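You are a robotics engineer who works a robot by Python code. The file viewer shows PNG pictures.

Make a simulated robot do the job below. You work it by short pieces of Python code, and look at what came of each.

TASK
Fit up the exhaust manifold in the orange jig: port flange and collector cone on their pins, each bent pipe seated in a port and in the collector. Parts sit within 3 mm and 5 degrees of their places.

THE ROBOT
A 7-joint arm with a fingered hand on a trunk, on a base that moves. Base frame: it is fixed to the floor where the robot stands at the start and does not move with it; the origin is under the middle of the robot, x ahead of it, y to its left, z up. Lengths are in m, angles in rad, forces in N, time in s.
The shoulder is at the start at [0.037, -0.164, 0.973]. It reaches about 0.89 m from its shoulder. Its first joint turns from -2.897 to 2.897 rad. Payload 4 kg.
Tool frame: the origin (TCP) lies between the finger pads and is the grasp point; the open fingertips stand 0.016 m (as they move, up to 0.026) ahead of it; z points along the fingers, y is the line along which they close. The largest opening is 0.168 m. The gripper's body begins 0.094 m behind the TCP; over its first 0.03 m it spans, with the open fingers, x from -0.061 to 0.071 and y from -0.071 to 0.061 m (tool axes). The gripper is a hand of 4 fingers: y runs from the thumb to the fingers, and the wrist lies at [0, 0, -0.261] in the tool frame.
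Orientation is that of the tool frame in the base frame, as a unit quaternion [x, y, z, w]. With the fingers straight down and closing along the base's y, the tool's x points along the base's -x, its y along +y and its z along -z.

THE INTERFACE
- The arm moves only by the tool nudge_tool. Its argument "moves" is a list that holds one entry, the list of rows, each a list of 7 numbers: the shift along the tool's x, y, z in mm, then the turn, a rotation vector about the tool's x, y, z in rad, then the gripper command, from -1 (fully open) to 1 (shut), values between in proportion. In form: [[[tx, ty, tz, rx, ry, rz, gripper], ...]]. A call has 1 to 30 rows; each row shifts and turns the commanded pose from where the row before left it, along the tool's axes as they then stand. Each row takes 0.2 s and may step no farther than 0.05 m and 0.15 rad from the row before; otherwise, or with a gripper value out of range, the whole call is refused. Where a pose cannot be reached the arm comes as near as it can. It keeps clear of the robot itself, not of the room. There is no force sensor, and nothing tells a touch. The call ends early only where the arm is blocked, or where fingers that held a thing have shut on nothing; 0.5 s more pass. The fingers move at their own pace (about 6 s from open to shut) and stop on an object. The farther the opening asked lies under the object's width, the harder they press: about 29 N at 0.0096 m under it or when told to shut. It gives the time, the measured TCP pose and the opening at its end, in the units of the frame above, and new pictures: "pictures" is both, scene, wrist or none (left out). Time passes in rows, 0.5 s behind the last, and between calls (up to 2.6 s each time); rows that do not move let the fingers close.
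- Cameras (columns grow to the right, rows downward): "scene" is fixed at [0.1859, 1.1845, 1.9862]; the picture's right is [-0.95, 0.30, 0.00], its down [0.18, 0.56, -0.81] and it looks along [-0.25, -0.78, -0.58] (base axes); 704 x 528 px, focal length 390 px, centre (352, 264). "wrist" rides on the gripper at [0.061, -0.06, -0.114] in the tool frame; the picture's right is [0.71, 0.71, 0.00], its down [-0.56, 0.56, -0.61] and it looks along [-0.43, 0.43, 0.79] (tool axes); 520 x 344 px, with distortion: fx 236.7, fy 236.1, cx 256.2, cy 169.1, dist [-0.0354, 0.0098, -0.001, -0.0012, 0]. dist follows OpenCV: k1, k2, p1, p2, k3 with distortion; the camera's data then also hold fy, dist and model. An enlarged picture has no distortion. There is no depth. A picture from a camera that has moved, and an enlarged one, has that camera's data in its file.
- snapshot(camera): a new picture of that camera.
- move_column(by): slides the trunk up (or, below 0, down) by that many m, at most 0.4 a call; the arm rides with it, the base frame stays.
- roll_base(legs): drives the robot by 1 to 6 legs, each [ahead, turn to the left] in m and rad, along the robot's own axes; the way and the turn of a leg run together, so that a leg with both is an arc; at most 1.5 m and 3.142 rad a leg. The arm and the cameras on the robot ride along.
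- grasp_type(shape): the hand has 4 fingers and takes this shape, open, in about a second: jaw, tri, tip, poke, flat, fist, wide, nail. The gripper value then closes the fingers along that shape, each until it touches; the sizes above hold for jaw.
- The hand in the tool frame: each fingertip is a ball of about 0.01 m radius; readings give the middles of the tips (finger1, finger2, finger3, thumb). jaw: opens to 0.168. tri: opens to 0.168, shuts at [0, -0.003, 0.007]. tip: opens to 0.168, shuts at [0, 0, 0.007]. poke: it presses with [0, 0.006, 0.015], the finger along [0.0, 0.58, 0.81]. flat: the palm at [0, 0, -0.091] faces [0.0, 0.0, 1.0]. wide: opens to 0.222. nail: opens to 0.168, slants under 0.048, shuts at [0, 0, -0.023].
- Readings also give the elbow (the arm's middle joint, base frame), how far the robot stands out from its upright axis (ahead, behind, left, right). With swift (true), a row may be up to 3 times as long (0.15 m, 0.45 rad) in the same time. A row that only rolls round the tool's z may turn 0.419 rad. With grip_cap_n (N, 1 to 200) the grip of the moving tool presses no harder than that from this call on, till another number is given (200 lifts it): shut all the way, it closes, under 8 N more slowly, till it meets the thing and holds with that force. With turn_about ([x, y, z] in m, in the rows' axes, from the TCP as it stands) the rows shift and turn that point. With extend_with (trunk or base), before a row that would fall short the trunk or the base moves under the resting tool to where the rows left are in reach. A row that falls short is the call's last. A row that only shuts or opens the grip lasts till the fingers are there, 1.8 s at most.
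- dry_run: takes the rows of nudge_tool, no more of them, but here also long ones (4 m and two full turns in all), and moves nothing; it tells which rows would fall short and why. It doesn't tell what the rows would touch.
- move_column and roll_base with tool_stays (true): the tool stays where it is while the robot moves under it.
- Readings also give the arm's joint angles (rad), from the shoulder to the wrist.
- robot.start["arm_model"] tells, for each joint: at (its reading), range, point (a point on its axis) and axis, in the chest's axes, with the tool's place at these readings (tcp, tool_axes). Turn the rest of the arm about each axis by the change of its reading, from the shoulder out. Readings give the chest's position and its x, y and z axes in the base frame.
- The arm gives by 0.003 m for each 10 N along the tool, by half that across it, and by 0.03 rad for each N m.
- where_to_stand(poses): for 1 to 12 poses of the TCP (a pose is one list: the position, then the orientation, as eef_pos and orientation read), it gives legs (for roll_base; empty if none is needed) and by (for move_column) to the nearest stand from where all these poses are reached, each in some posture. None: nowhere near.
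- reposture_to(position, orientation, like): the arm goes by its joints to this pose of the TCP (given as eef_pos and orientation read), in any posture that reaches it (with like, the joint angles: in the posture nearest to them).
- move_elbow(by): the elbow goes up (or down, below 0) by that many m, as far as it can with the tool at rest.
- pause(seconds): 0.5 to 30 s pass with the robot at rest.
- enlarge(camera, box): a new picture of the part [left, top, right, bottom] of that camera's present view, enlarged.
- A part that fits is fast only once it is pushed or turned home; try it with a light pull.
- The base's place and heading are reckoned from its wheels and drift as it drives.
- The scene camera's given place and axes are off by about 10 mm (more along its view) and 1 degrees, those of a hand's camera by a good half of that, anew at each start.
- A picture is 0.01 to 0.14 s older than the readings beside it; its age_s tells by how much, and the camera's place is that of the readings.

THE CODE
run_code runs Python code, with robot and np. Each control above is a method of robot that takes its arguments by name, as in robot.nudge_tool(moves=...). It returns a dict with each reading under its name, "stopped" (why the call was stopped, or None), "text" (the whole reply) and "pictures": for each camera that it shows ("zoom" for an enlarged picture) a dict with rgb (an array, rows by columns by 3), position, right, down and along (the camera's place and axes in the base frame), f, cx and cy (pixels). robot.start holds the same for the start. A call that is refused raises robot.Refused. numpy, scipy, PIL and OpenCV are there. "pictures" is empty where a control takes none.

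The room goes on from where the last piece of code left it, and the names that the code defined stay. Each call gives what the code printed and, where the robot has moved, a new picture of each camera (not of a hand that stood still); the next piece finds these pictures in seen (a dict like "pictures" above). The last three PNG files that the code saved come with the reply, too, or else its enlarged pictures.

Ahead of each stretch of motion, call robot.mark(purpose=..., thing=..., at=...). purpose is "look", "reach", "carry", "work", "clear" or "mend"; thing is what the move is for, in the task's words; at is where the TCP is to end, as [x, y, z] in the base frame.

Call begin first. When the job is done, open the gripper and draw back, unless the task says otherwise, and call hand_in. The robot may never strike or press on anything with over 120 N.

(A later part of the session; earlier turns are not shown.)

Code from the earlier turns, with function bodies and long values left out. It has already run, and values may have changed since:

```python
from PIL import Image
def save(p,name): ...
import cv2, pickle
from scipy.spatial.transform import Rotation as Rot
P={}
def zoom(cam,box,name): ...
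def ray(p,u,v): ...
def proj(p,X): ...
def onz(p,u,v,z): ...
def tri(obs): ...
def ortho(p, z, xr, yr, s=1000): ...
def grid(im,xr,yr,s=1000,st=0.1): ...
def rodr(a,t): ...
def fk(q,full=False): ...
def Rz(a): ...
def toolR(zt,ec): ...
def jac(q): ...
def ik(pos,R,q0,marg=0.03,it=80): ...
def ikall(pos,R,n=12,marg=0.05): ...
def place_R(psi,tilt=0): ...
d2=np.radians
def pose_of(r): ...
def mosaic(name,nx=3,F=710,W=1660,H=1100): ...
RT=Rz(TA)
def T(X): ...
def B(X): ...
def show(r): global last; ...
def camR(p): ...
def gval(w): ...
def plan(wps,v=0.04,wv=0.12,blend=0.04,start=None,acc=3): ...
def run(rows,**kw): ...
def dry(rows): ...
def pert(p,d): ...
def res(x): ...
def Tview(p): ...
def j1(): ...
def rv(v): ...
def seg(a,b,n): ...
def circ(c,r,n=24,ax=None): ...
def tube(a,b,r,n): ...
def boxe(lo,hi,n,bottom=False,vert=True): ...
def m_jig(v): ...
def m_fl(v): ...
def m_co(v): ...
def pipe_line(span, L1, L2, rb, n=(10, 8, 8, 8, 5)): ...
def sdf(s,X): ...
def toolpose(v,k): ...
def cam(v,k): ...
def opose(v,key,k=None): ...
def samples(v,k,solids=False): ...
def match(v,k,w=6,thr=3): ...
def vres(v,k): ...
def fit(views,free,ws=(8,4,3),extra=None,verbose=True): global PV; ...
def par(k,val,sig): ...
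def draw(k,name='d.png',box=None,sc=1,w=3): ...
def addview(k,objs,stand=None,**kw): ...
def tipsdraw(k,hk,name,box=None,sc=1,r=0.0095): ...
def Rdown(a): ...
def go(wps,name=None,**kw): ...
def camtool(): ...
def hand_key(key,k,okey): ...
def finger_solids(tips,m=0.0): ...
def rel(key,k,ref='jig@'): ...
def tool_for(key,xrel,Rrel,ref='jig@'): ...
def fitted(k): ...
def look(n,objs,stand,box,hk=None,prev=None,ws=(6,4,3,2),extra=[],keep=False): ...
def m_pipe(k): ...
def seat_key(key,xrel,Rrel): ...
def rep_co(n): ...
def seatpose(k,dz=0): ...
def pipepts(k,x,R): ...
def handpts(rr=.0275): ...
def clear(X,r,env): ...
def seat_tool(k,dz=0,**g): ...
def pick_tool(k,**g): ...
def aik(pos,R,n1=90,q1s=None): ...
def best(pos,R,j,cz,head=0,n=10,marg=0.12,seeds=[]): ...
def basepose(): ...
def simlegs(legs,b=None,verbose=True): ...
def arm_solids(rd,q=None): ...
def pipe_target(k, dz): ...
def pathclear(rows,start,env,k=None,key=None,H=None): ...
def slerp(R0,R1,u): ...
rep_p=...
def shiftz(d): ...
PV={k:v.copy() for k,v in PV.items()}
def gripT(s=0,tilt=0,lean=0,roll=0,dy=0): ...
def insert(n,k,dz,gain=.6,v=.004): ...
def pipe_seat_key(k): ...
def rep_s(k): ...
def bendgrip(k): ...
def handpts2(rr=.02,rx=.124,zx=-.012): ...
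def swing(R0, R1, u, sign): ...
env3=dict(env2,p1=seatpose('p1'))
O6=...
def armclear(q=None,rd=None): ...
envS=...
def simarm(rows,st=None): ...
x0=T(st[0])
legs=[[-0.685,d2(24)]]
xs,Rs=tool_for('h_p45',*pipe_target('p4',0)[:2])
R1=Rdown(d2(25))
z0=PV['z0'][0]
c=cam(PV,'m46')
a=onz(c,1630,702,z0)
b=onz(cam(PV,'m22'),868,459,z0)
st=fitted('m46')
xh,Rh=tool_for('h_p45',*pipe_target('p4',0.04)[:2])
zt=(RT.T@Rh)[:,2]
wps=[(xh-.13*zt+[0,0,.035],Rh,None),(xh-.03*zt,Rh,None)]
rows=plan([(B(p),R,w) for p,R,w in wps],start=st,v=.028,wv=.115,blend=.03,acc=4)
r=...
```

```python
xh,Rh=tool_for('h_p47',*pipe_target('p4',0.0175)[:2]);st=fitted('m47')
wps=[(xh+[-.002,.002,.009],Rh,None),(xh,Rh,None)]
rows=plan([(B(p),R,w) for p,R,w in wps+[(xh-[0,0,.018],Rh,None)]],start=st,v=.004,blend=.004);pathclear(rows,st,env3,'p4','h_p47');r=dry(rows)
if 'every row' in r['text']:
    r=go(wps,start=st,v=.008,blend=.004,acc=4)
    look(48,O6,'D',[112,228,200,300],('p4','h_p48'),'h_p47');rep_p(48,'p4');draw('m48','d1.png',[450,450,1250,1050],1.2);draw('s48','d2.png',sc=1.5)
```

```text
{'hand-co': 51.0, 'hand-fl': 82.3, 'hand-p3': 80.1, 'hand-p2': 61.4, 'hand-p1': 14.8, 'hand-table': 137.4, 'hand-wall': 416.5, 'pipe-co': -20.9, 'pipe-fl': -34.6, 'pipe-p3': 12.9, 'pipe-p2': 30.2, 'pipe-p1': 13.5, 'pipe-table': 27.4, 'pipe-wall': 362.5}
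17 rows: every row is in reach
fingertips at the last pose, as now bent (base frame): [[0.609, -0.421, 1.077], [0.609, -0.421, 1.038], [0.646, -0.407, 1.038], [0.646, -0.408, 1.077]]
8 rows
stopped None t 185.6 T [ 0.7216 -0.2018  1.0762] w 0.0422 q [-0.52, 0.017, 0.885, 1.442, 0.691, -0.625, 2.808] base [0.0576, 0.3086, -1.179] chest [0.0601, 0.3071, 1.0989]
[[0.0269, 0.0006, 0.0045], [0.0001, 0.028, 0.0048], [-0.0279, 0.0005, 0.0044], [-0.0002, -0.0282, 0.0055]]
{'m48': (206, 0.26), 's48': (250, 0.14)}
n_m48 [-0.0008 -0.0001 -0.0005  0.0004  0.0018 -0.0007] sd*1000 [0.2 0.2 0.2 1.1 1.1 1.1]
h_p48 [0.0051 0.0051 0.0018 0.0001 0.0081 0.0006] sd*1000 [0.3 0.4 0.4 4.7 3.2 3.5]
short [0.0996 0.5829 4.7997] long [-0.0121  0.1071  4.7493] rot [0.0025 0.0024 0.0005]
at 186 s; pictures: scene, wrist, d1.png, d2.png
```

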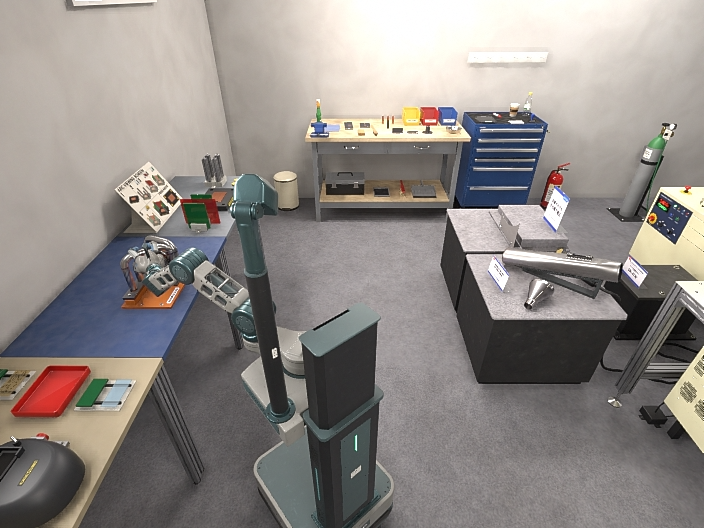

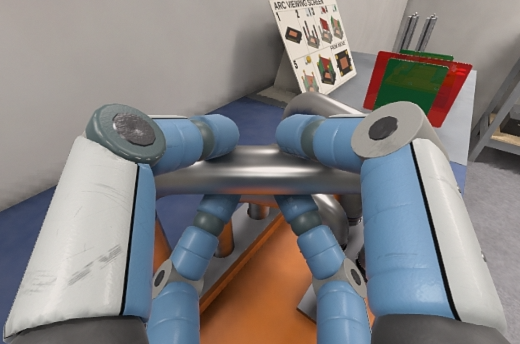

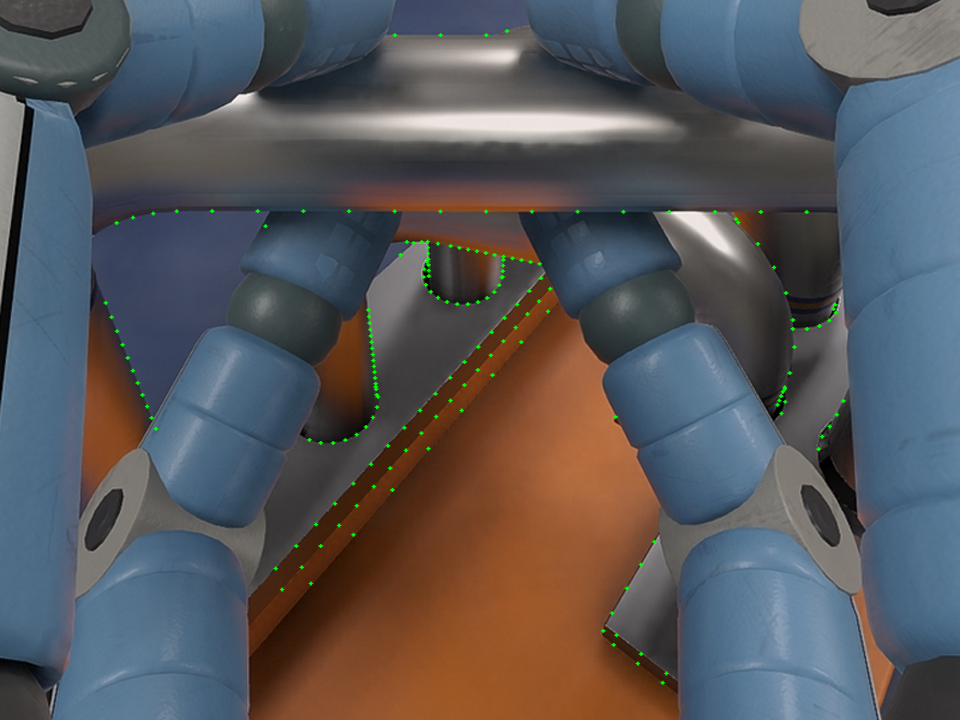

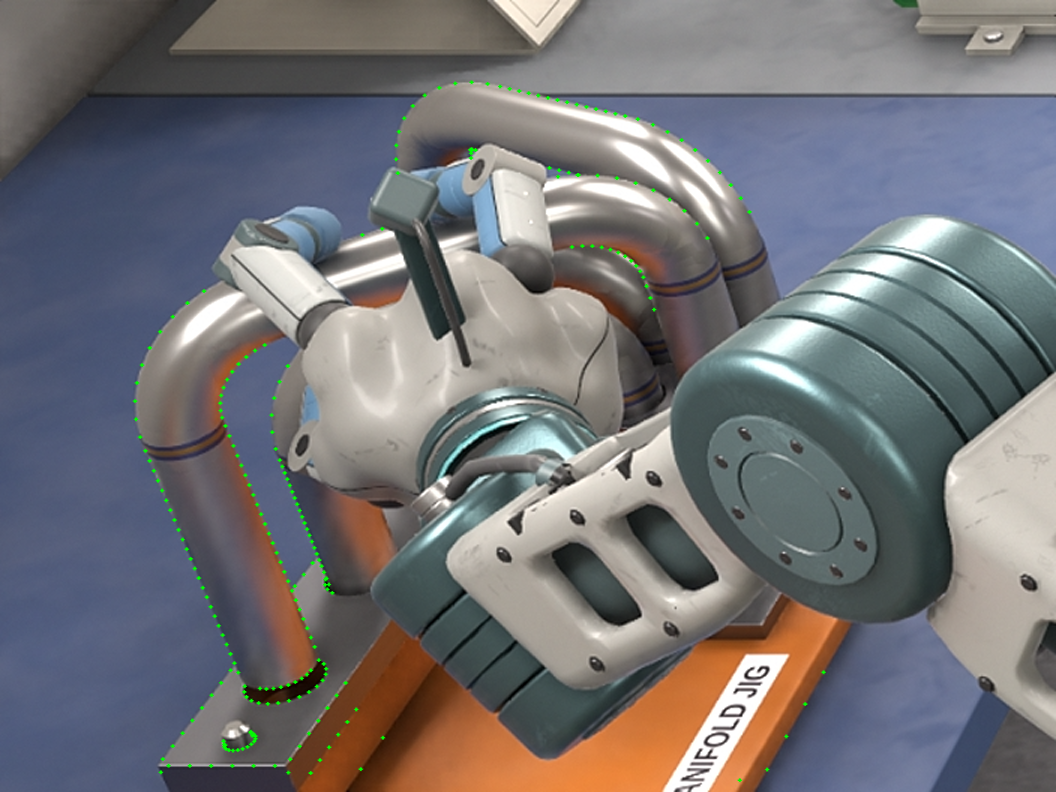

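```python
r=insert(48,'p4',-0.0003);print(r['fingertips'])
look(49,O6,'D',[112,228,200,300],('p4','h_p49'),'h_p48');rep_p(49,'p4');draw('s49','d2.png',sc=1.3)
st=fitted('m49');x0=T(st[0]);zt=(RT.T@st[1])[:,2];env4=dict(env3,p4=seatpose('p4'))
wps=[(x0-.04*zt,None,None),(x0-.17*zt+[0,0,.06],None,None)]
rows=plan([(B(p),R,w) for p,R,w in wps],start=st,v=.006,blend=.012)
for rr in(.038,.042):pathclear([[0]*7]+rows,st,env4,H=handpts(rr))
r=dry(rows)
```

```text
7 rows
stopped None t 187.6 T [ 0.7199 -0.2014  1.0571] w 0.0423 q [-0.527, 0.024, 0.935, 1.429, 0.709, -0.654, 2.838] base [0.0576, 0.3086, -1.179] chest [0.06, 0.3072, 1.0989]
[[0.0278, 0.0003, 0.005], [0.0001, 0.028, 0.0048], [-0.0279, 0.0005, 0.0044], [-0.0001, -0.0275, 0.0065]]
[[0.0278, 0.0003, 0.005], [0.0001, 0.028, 0.0048], [-0.0279, 0.0005, 0.0044], [-0.0001, -0.0275, 0.0065]]
{'m49': (198, 0.26), 's49': (267, 0.16)}
n_m49 [-0.0002  0.0001  0.      0.      0.0002 -0.0001] sd*1000 [0.2 0.2 0.2 1.2 1.1 1.1]
h_p49 [ 0.0049  0.005   0.0019 -0.0025  0.008   0.0015] sd*1000 [0.5 0.5 0.6 9.6 5.4 4.7]
short [ -0.259    0.0485 -14.0662] long [ -0.1961  -0.728  -14.2683] rot [-0.0001  0.0035  0.0013]
{'hand-co': 47.6, 'hand-fl': 77.8, 'hand-p3': 75.0, 'hand-p2': 56.2, 'hand-p1': 10.1, 'hand-p4': 1.8, 'hand-table': 133.3, 'hand-wall': 410.4}
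{'hand-co': 46.4, 'hand-fl': 76.1, 'hand-p3': 72.7, 'hand-p2': 54.5, 'hand-p1': 8.8, 'hand-p4': 4.6, 'hand-table': 131.8, 'hand-wall': 408.2}
17 rows: every row is in reach
fingertips at the last pose, as now bent (base frame): [[0.549, -0.262, 1.137], [0.549, -0.262, 1.097], [0.586, -0.248, 1.098], [0.586, -0.25, 1.136]]
at 188 s; pictures: scene, wrist, d2.png
```

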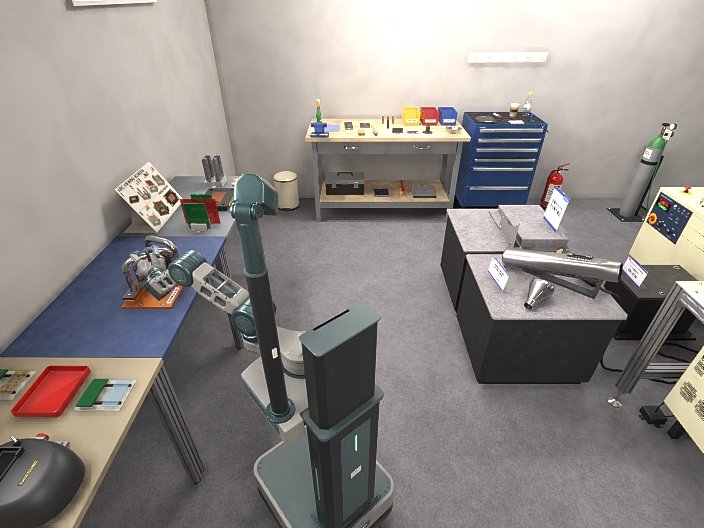

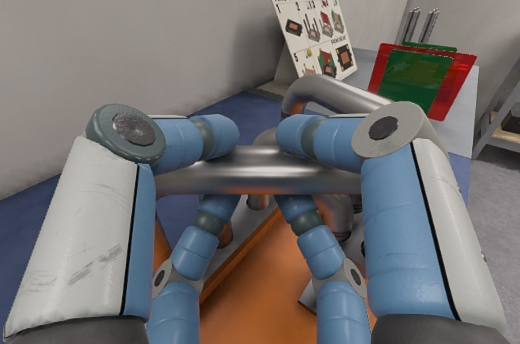

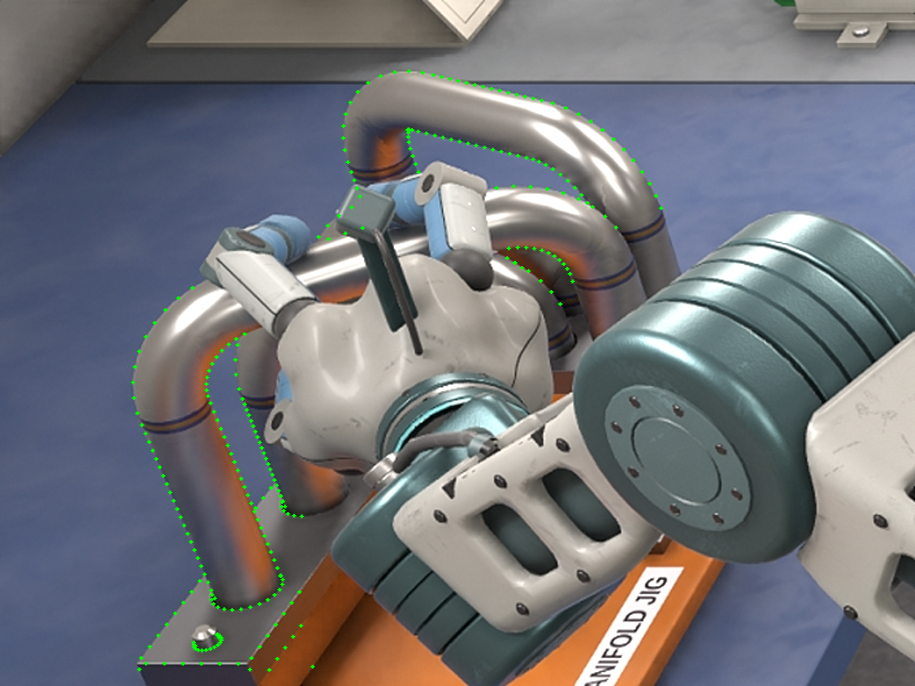

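```python
Rend=RT@place_R(d2(48),d2(15))
wps=[(x0-.045*zt,None,None),([0.55,-0.08,1.12],Rend,0.168)]
rows=plan([(B(p),R,w) for p,R,w in wps],start=st,v=.022,blend=.012);pathclear(rows,st,env4,H=handpts(.043));pathclear(rows[4:] and [[0]*7]+rows,st,env3,H=handpts(.06));r=dry(rows)
if 'every row' in r['text']:
    robot.mark(purpose='clear',thing='bent pipe',at=B(wps[-1][0]).tolist())
    r=run([[0,0,0,0,0,0,gval(0.066)]]);print(r['fingertips'])
    r=go(wps,start=st,v=.022,blend=.012)
    pipe_seat_key('p4');O7=O6+[('p4','p4@1')]
    look(50,O7,'D',[108,226,212,314],extra=['p3@1','p2@1','p1@1','p4@1','co@1','fl@1'],ws=(8,6,4,3,2))
    for k in['p3','p2','p1','p4']:rep_s(k)
    for k,ref,R0 in[('fl@1',[0,0,.04],Rz(np.pi)),('co@1',[*PV['jpins'][1:3],.012],np.eye(3))]:
        x,R=rel(k,None);print(k,(x-ref)*1000,np.degrees(Rot.from_matrix(R0.T@R).as_rotvec()))
    for k in['p3','p2','p1','p4']:
        x,R=rel(k+'@1',None);xn,Rn,_=seatpose(k);print(k,'from nominal',(x-xn)*1000,np.degrees(Rot.from_matrix(Rn.T@R).magnitude()))
    save(P['m50'],'d1.png');save(P['s50'],'d2.png')
```

```text
{'hand-co': 50.5, 'hand-fl': 77.4, 'hand-p3': 74.8, 'hand-p2': 60.1, 'hand-p1': 15.0, 'hand-p4': 5.7, 'hand-table': 131.4, 'hand-wall': 411.8}
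{'hand-co': 35.8, 'hand-fl': 71.4, 'hand-p3': 61.5, 'hand-p2': 47.7, 'hand-p1': 4.5, 'hand-table': 127.3, 'hand-wall': 398.1}
13 rows: every row is in reach
fingertips at the last pose, as now bent (base frame): [[0.489, -0.258, 1.137], [0.484, -0.249, 1.099], [0.518, -0.229, 1.099], [0.523, -0.239, 1.137]]
stopped None t 188.9 T [ 0.7201 -0.2014  1.0569] w 0.0663 q [-0.527, 0.024, 0.939, 1.426, 0.709, -0.654, 2.838] base [0.0576, 0.3086, -1.179] chest [0.0598, 0.3075, 1.0989]
[[0.0427, -0.0006, 0.0075], [0.0, 0.0431, 0.0069], [-0.0437, 0.0002, 0.0061], [0.0003, -0.0432, 0.0065]]
13 rows
stopped None t 192.0 T [ 0.5503 -0.0763  1.1181] w 0.1681 q [-0.45, -0.084, -0.098, 2.471, 0.436, -0.485, 2.679] base [0.0576, 0.3086, -1.179] chest [0.0597, 0.3075, 1.0989]
[[0.094, 0.0008, 0.0073], [0.0004, 0.0926, 0.0071], [-0.0942, -0.0004, 0.0073], [0.0005, -0.0941, 0.0073]]
{'m50': (847, 0.22), 's50': (690, 0.2)}
n_m50 [ 0.     -0.0004  0.     -0.0008  0.0002 -0.0007] sd*1000 [0.3 0.3 0.3 0.9 1.  0.9]
p3@1 [ 0.7156 -0.335   1.0564 -0.0001 -0.0006 -0.0025] sd*1000 [1.  1.3 0.8 7.7 6.7 3.8]
p2@1 [ 0.735  -0.3013  1.019  -0.0057 -0.0033 -0.0037] sd*1000 [ 1.3  1.3  0.8 14.8 14.5 10.6]
p1@1 [ 0.7356 -0.2463  1.0192 -0.004  -0.0041  0.0034] sd*1000 [ 0.8  0.8  0.7 11.  11.5  7.7]
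p4@1 [ 0.7154 -0.2108  1.0559 -0.0014 -0.0008 -0.0044] sd*1000 [0.5 0.6 0.4 6.3 7.8 5.6]
co@1 [ 0.6623 -0.288   0.8715 -0.0043 -0.0002 -0.0003] sd*1000 [0.5 0.7 0.8 4.8 3.5 5.5]
fl@1 [ 0.7888 -0.2589  0.8991 -0.0006 -0.0068 -0.0024] sd*1000 [0.4 0.4 0.4 2.7 8.3 2.5]
p3 short [  0.9713   0.5225 -14.2649] long [ -0.5767   1.0035 -13.761 ] rot deg [ 0.0053  0.0411 -0.0322]
p2 short [  0.2468  -0.8167 -14.9456] long [ -0.625   -1.3585 -14.1123] rot deg [-0.3496  0.0458 -0.1468]
p1 short [  0.8376  -0.9126 -14.3961] long [  0.0916  -0.9833 -13.8084] rot deg [-0.3002 -0.2563 -0.1301]
p4 short [ -0.148    0.1303 -14.4722] long [  0.0131  -0.6883 -14.1404] rot deg [-0.0889  0.2038  0.0133]
fl@1 [ 0.3296 -1.0997 -0.389 ] [ 0.0349  0.3917 -0.032 ]
co@1 [-0.4176 -0.1938  0.0118] [-0.2436 -0.0134  0.0057]
p3 from nominal [-0.3621  0.29   -0.1301] 0.28357470883996705
p2 from nominal [-0.9633 -1.0461 -0.5157] 0.8754703534987225
p1 from nominal [-0.363  -1.0686 -0.3546] 0.6604351569244691
p4 from nominal [-0.5969 -0.5905 -0.5723] 0.7787345661403874
at 192 s; pictures: scene, wrist, d1.png, d2.png
```

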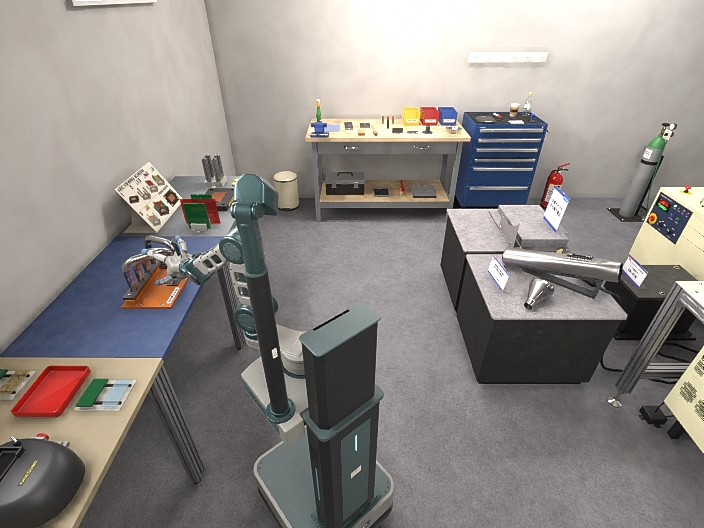

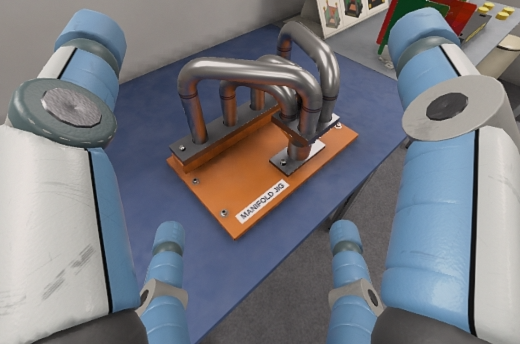

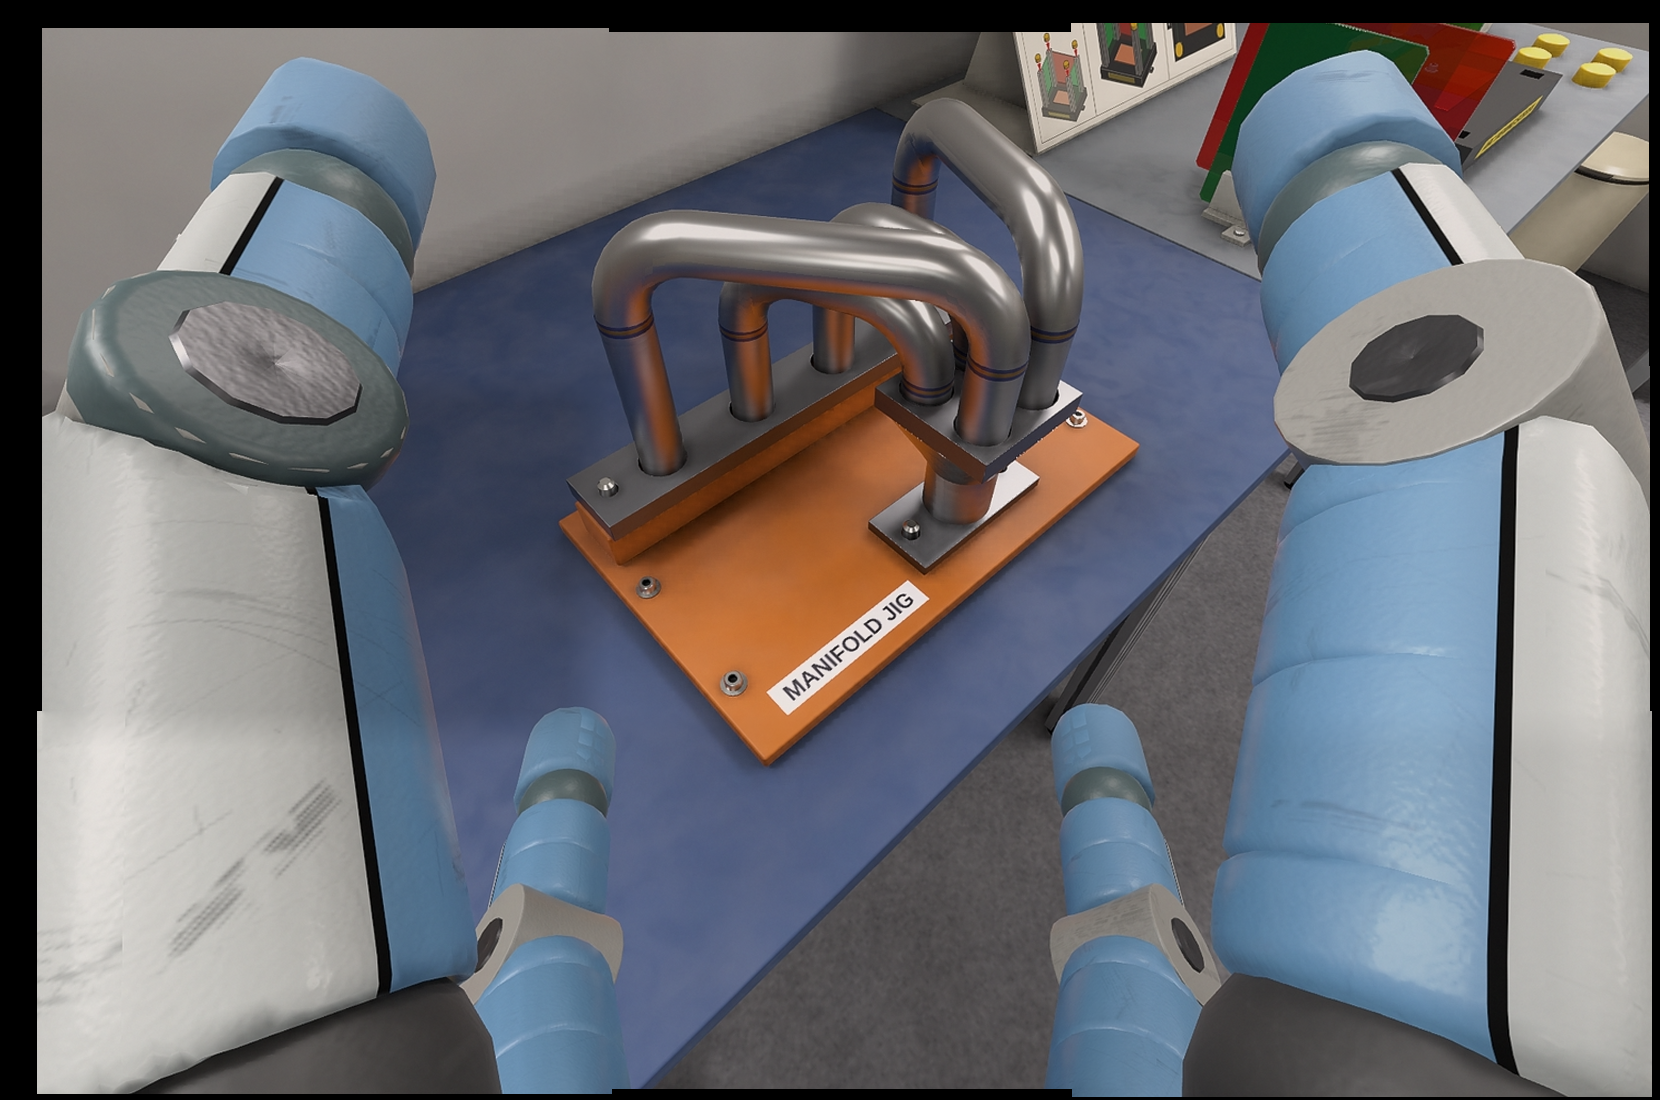

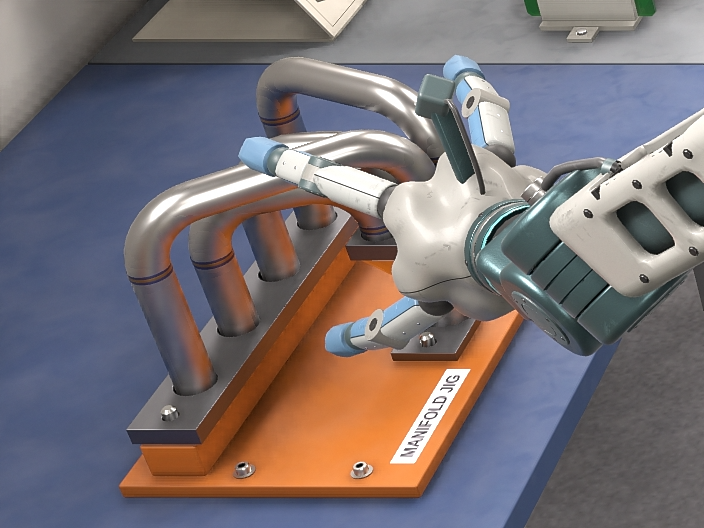

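```python
pathclear([[0]*7],fitted('m50'),env4,H=handpts(.094))
a=cv2.GaussianBlur(P['s0']['rgb'],(5,5),0).astype(float);b=cv2.GaussianBlur(robot.snapshot(camera='scene')['pictures']['scene']['rgb'],(5,5),0).astype(float)
b*=np.median(a/(b+1));Image.fromarray(np.clip(np.abs(a-b)*3,0,255).astype(np.uint8)).save('d1.png')
```

```text
{'hand-co': 187.7, 'hand-fl': 224.9, 'hand-p3': 216.0, 'hand-p2': 248.6, 'hand-p1': 222.4, 'hand-p4': 185.1, 'hand-table': 182.8, 'hand-wall': 544.8}
at 192 s; pictures: d1.png
```

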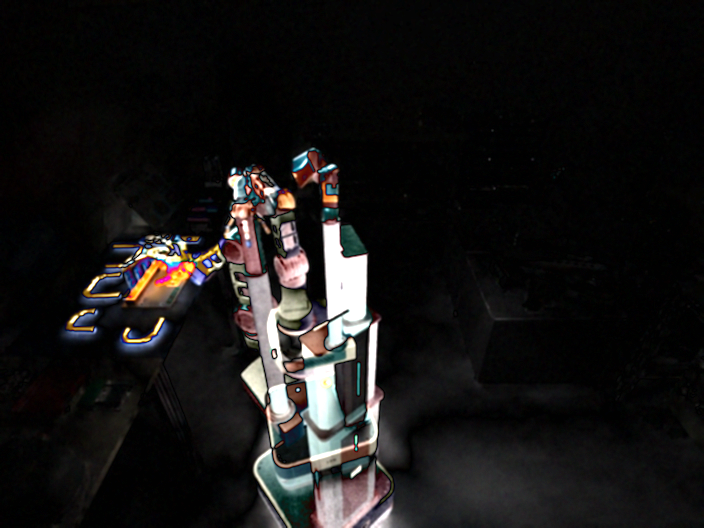

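Request:
hand_in()

```text
Handed in.
```

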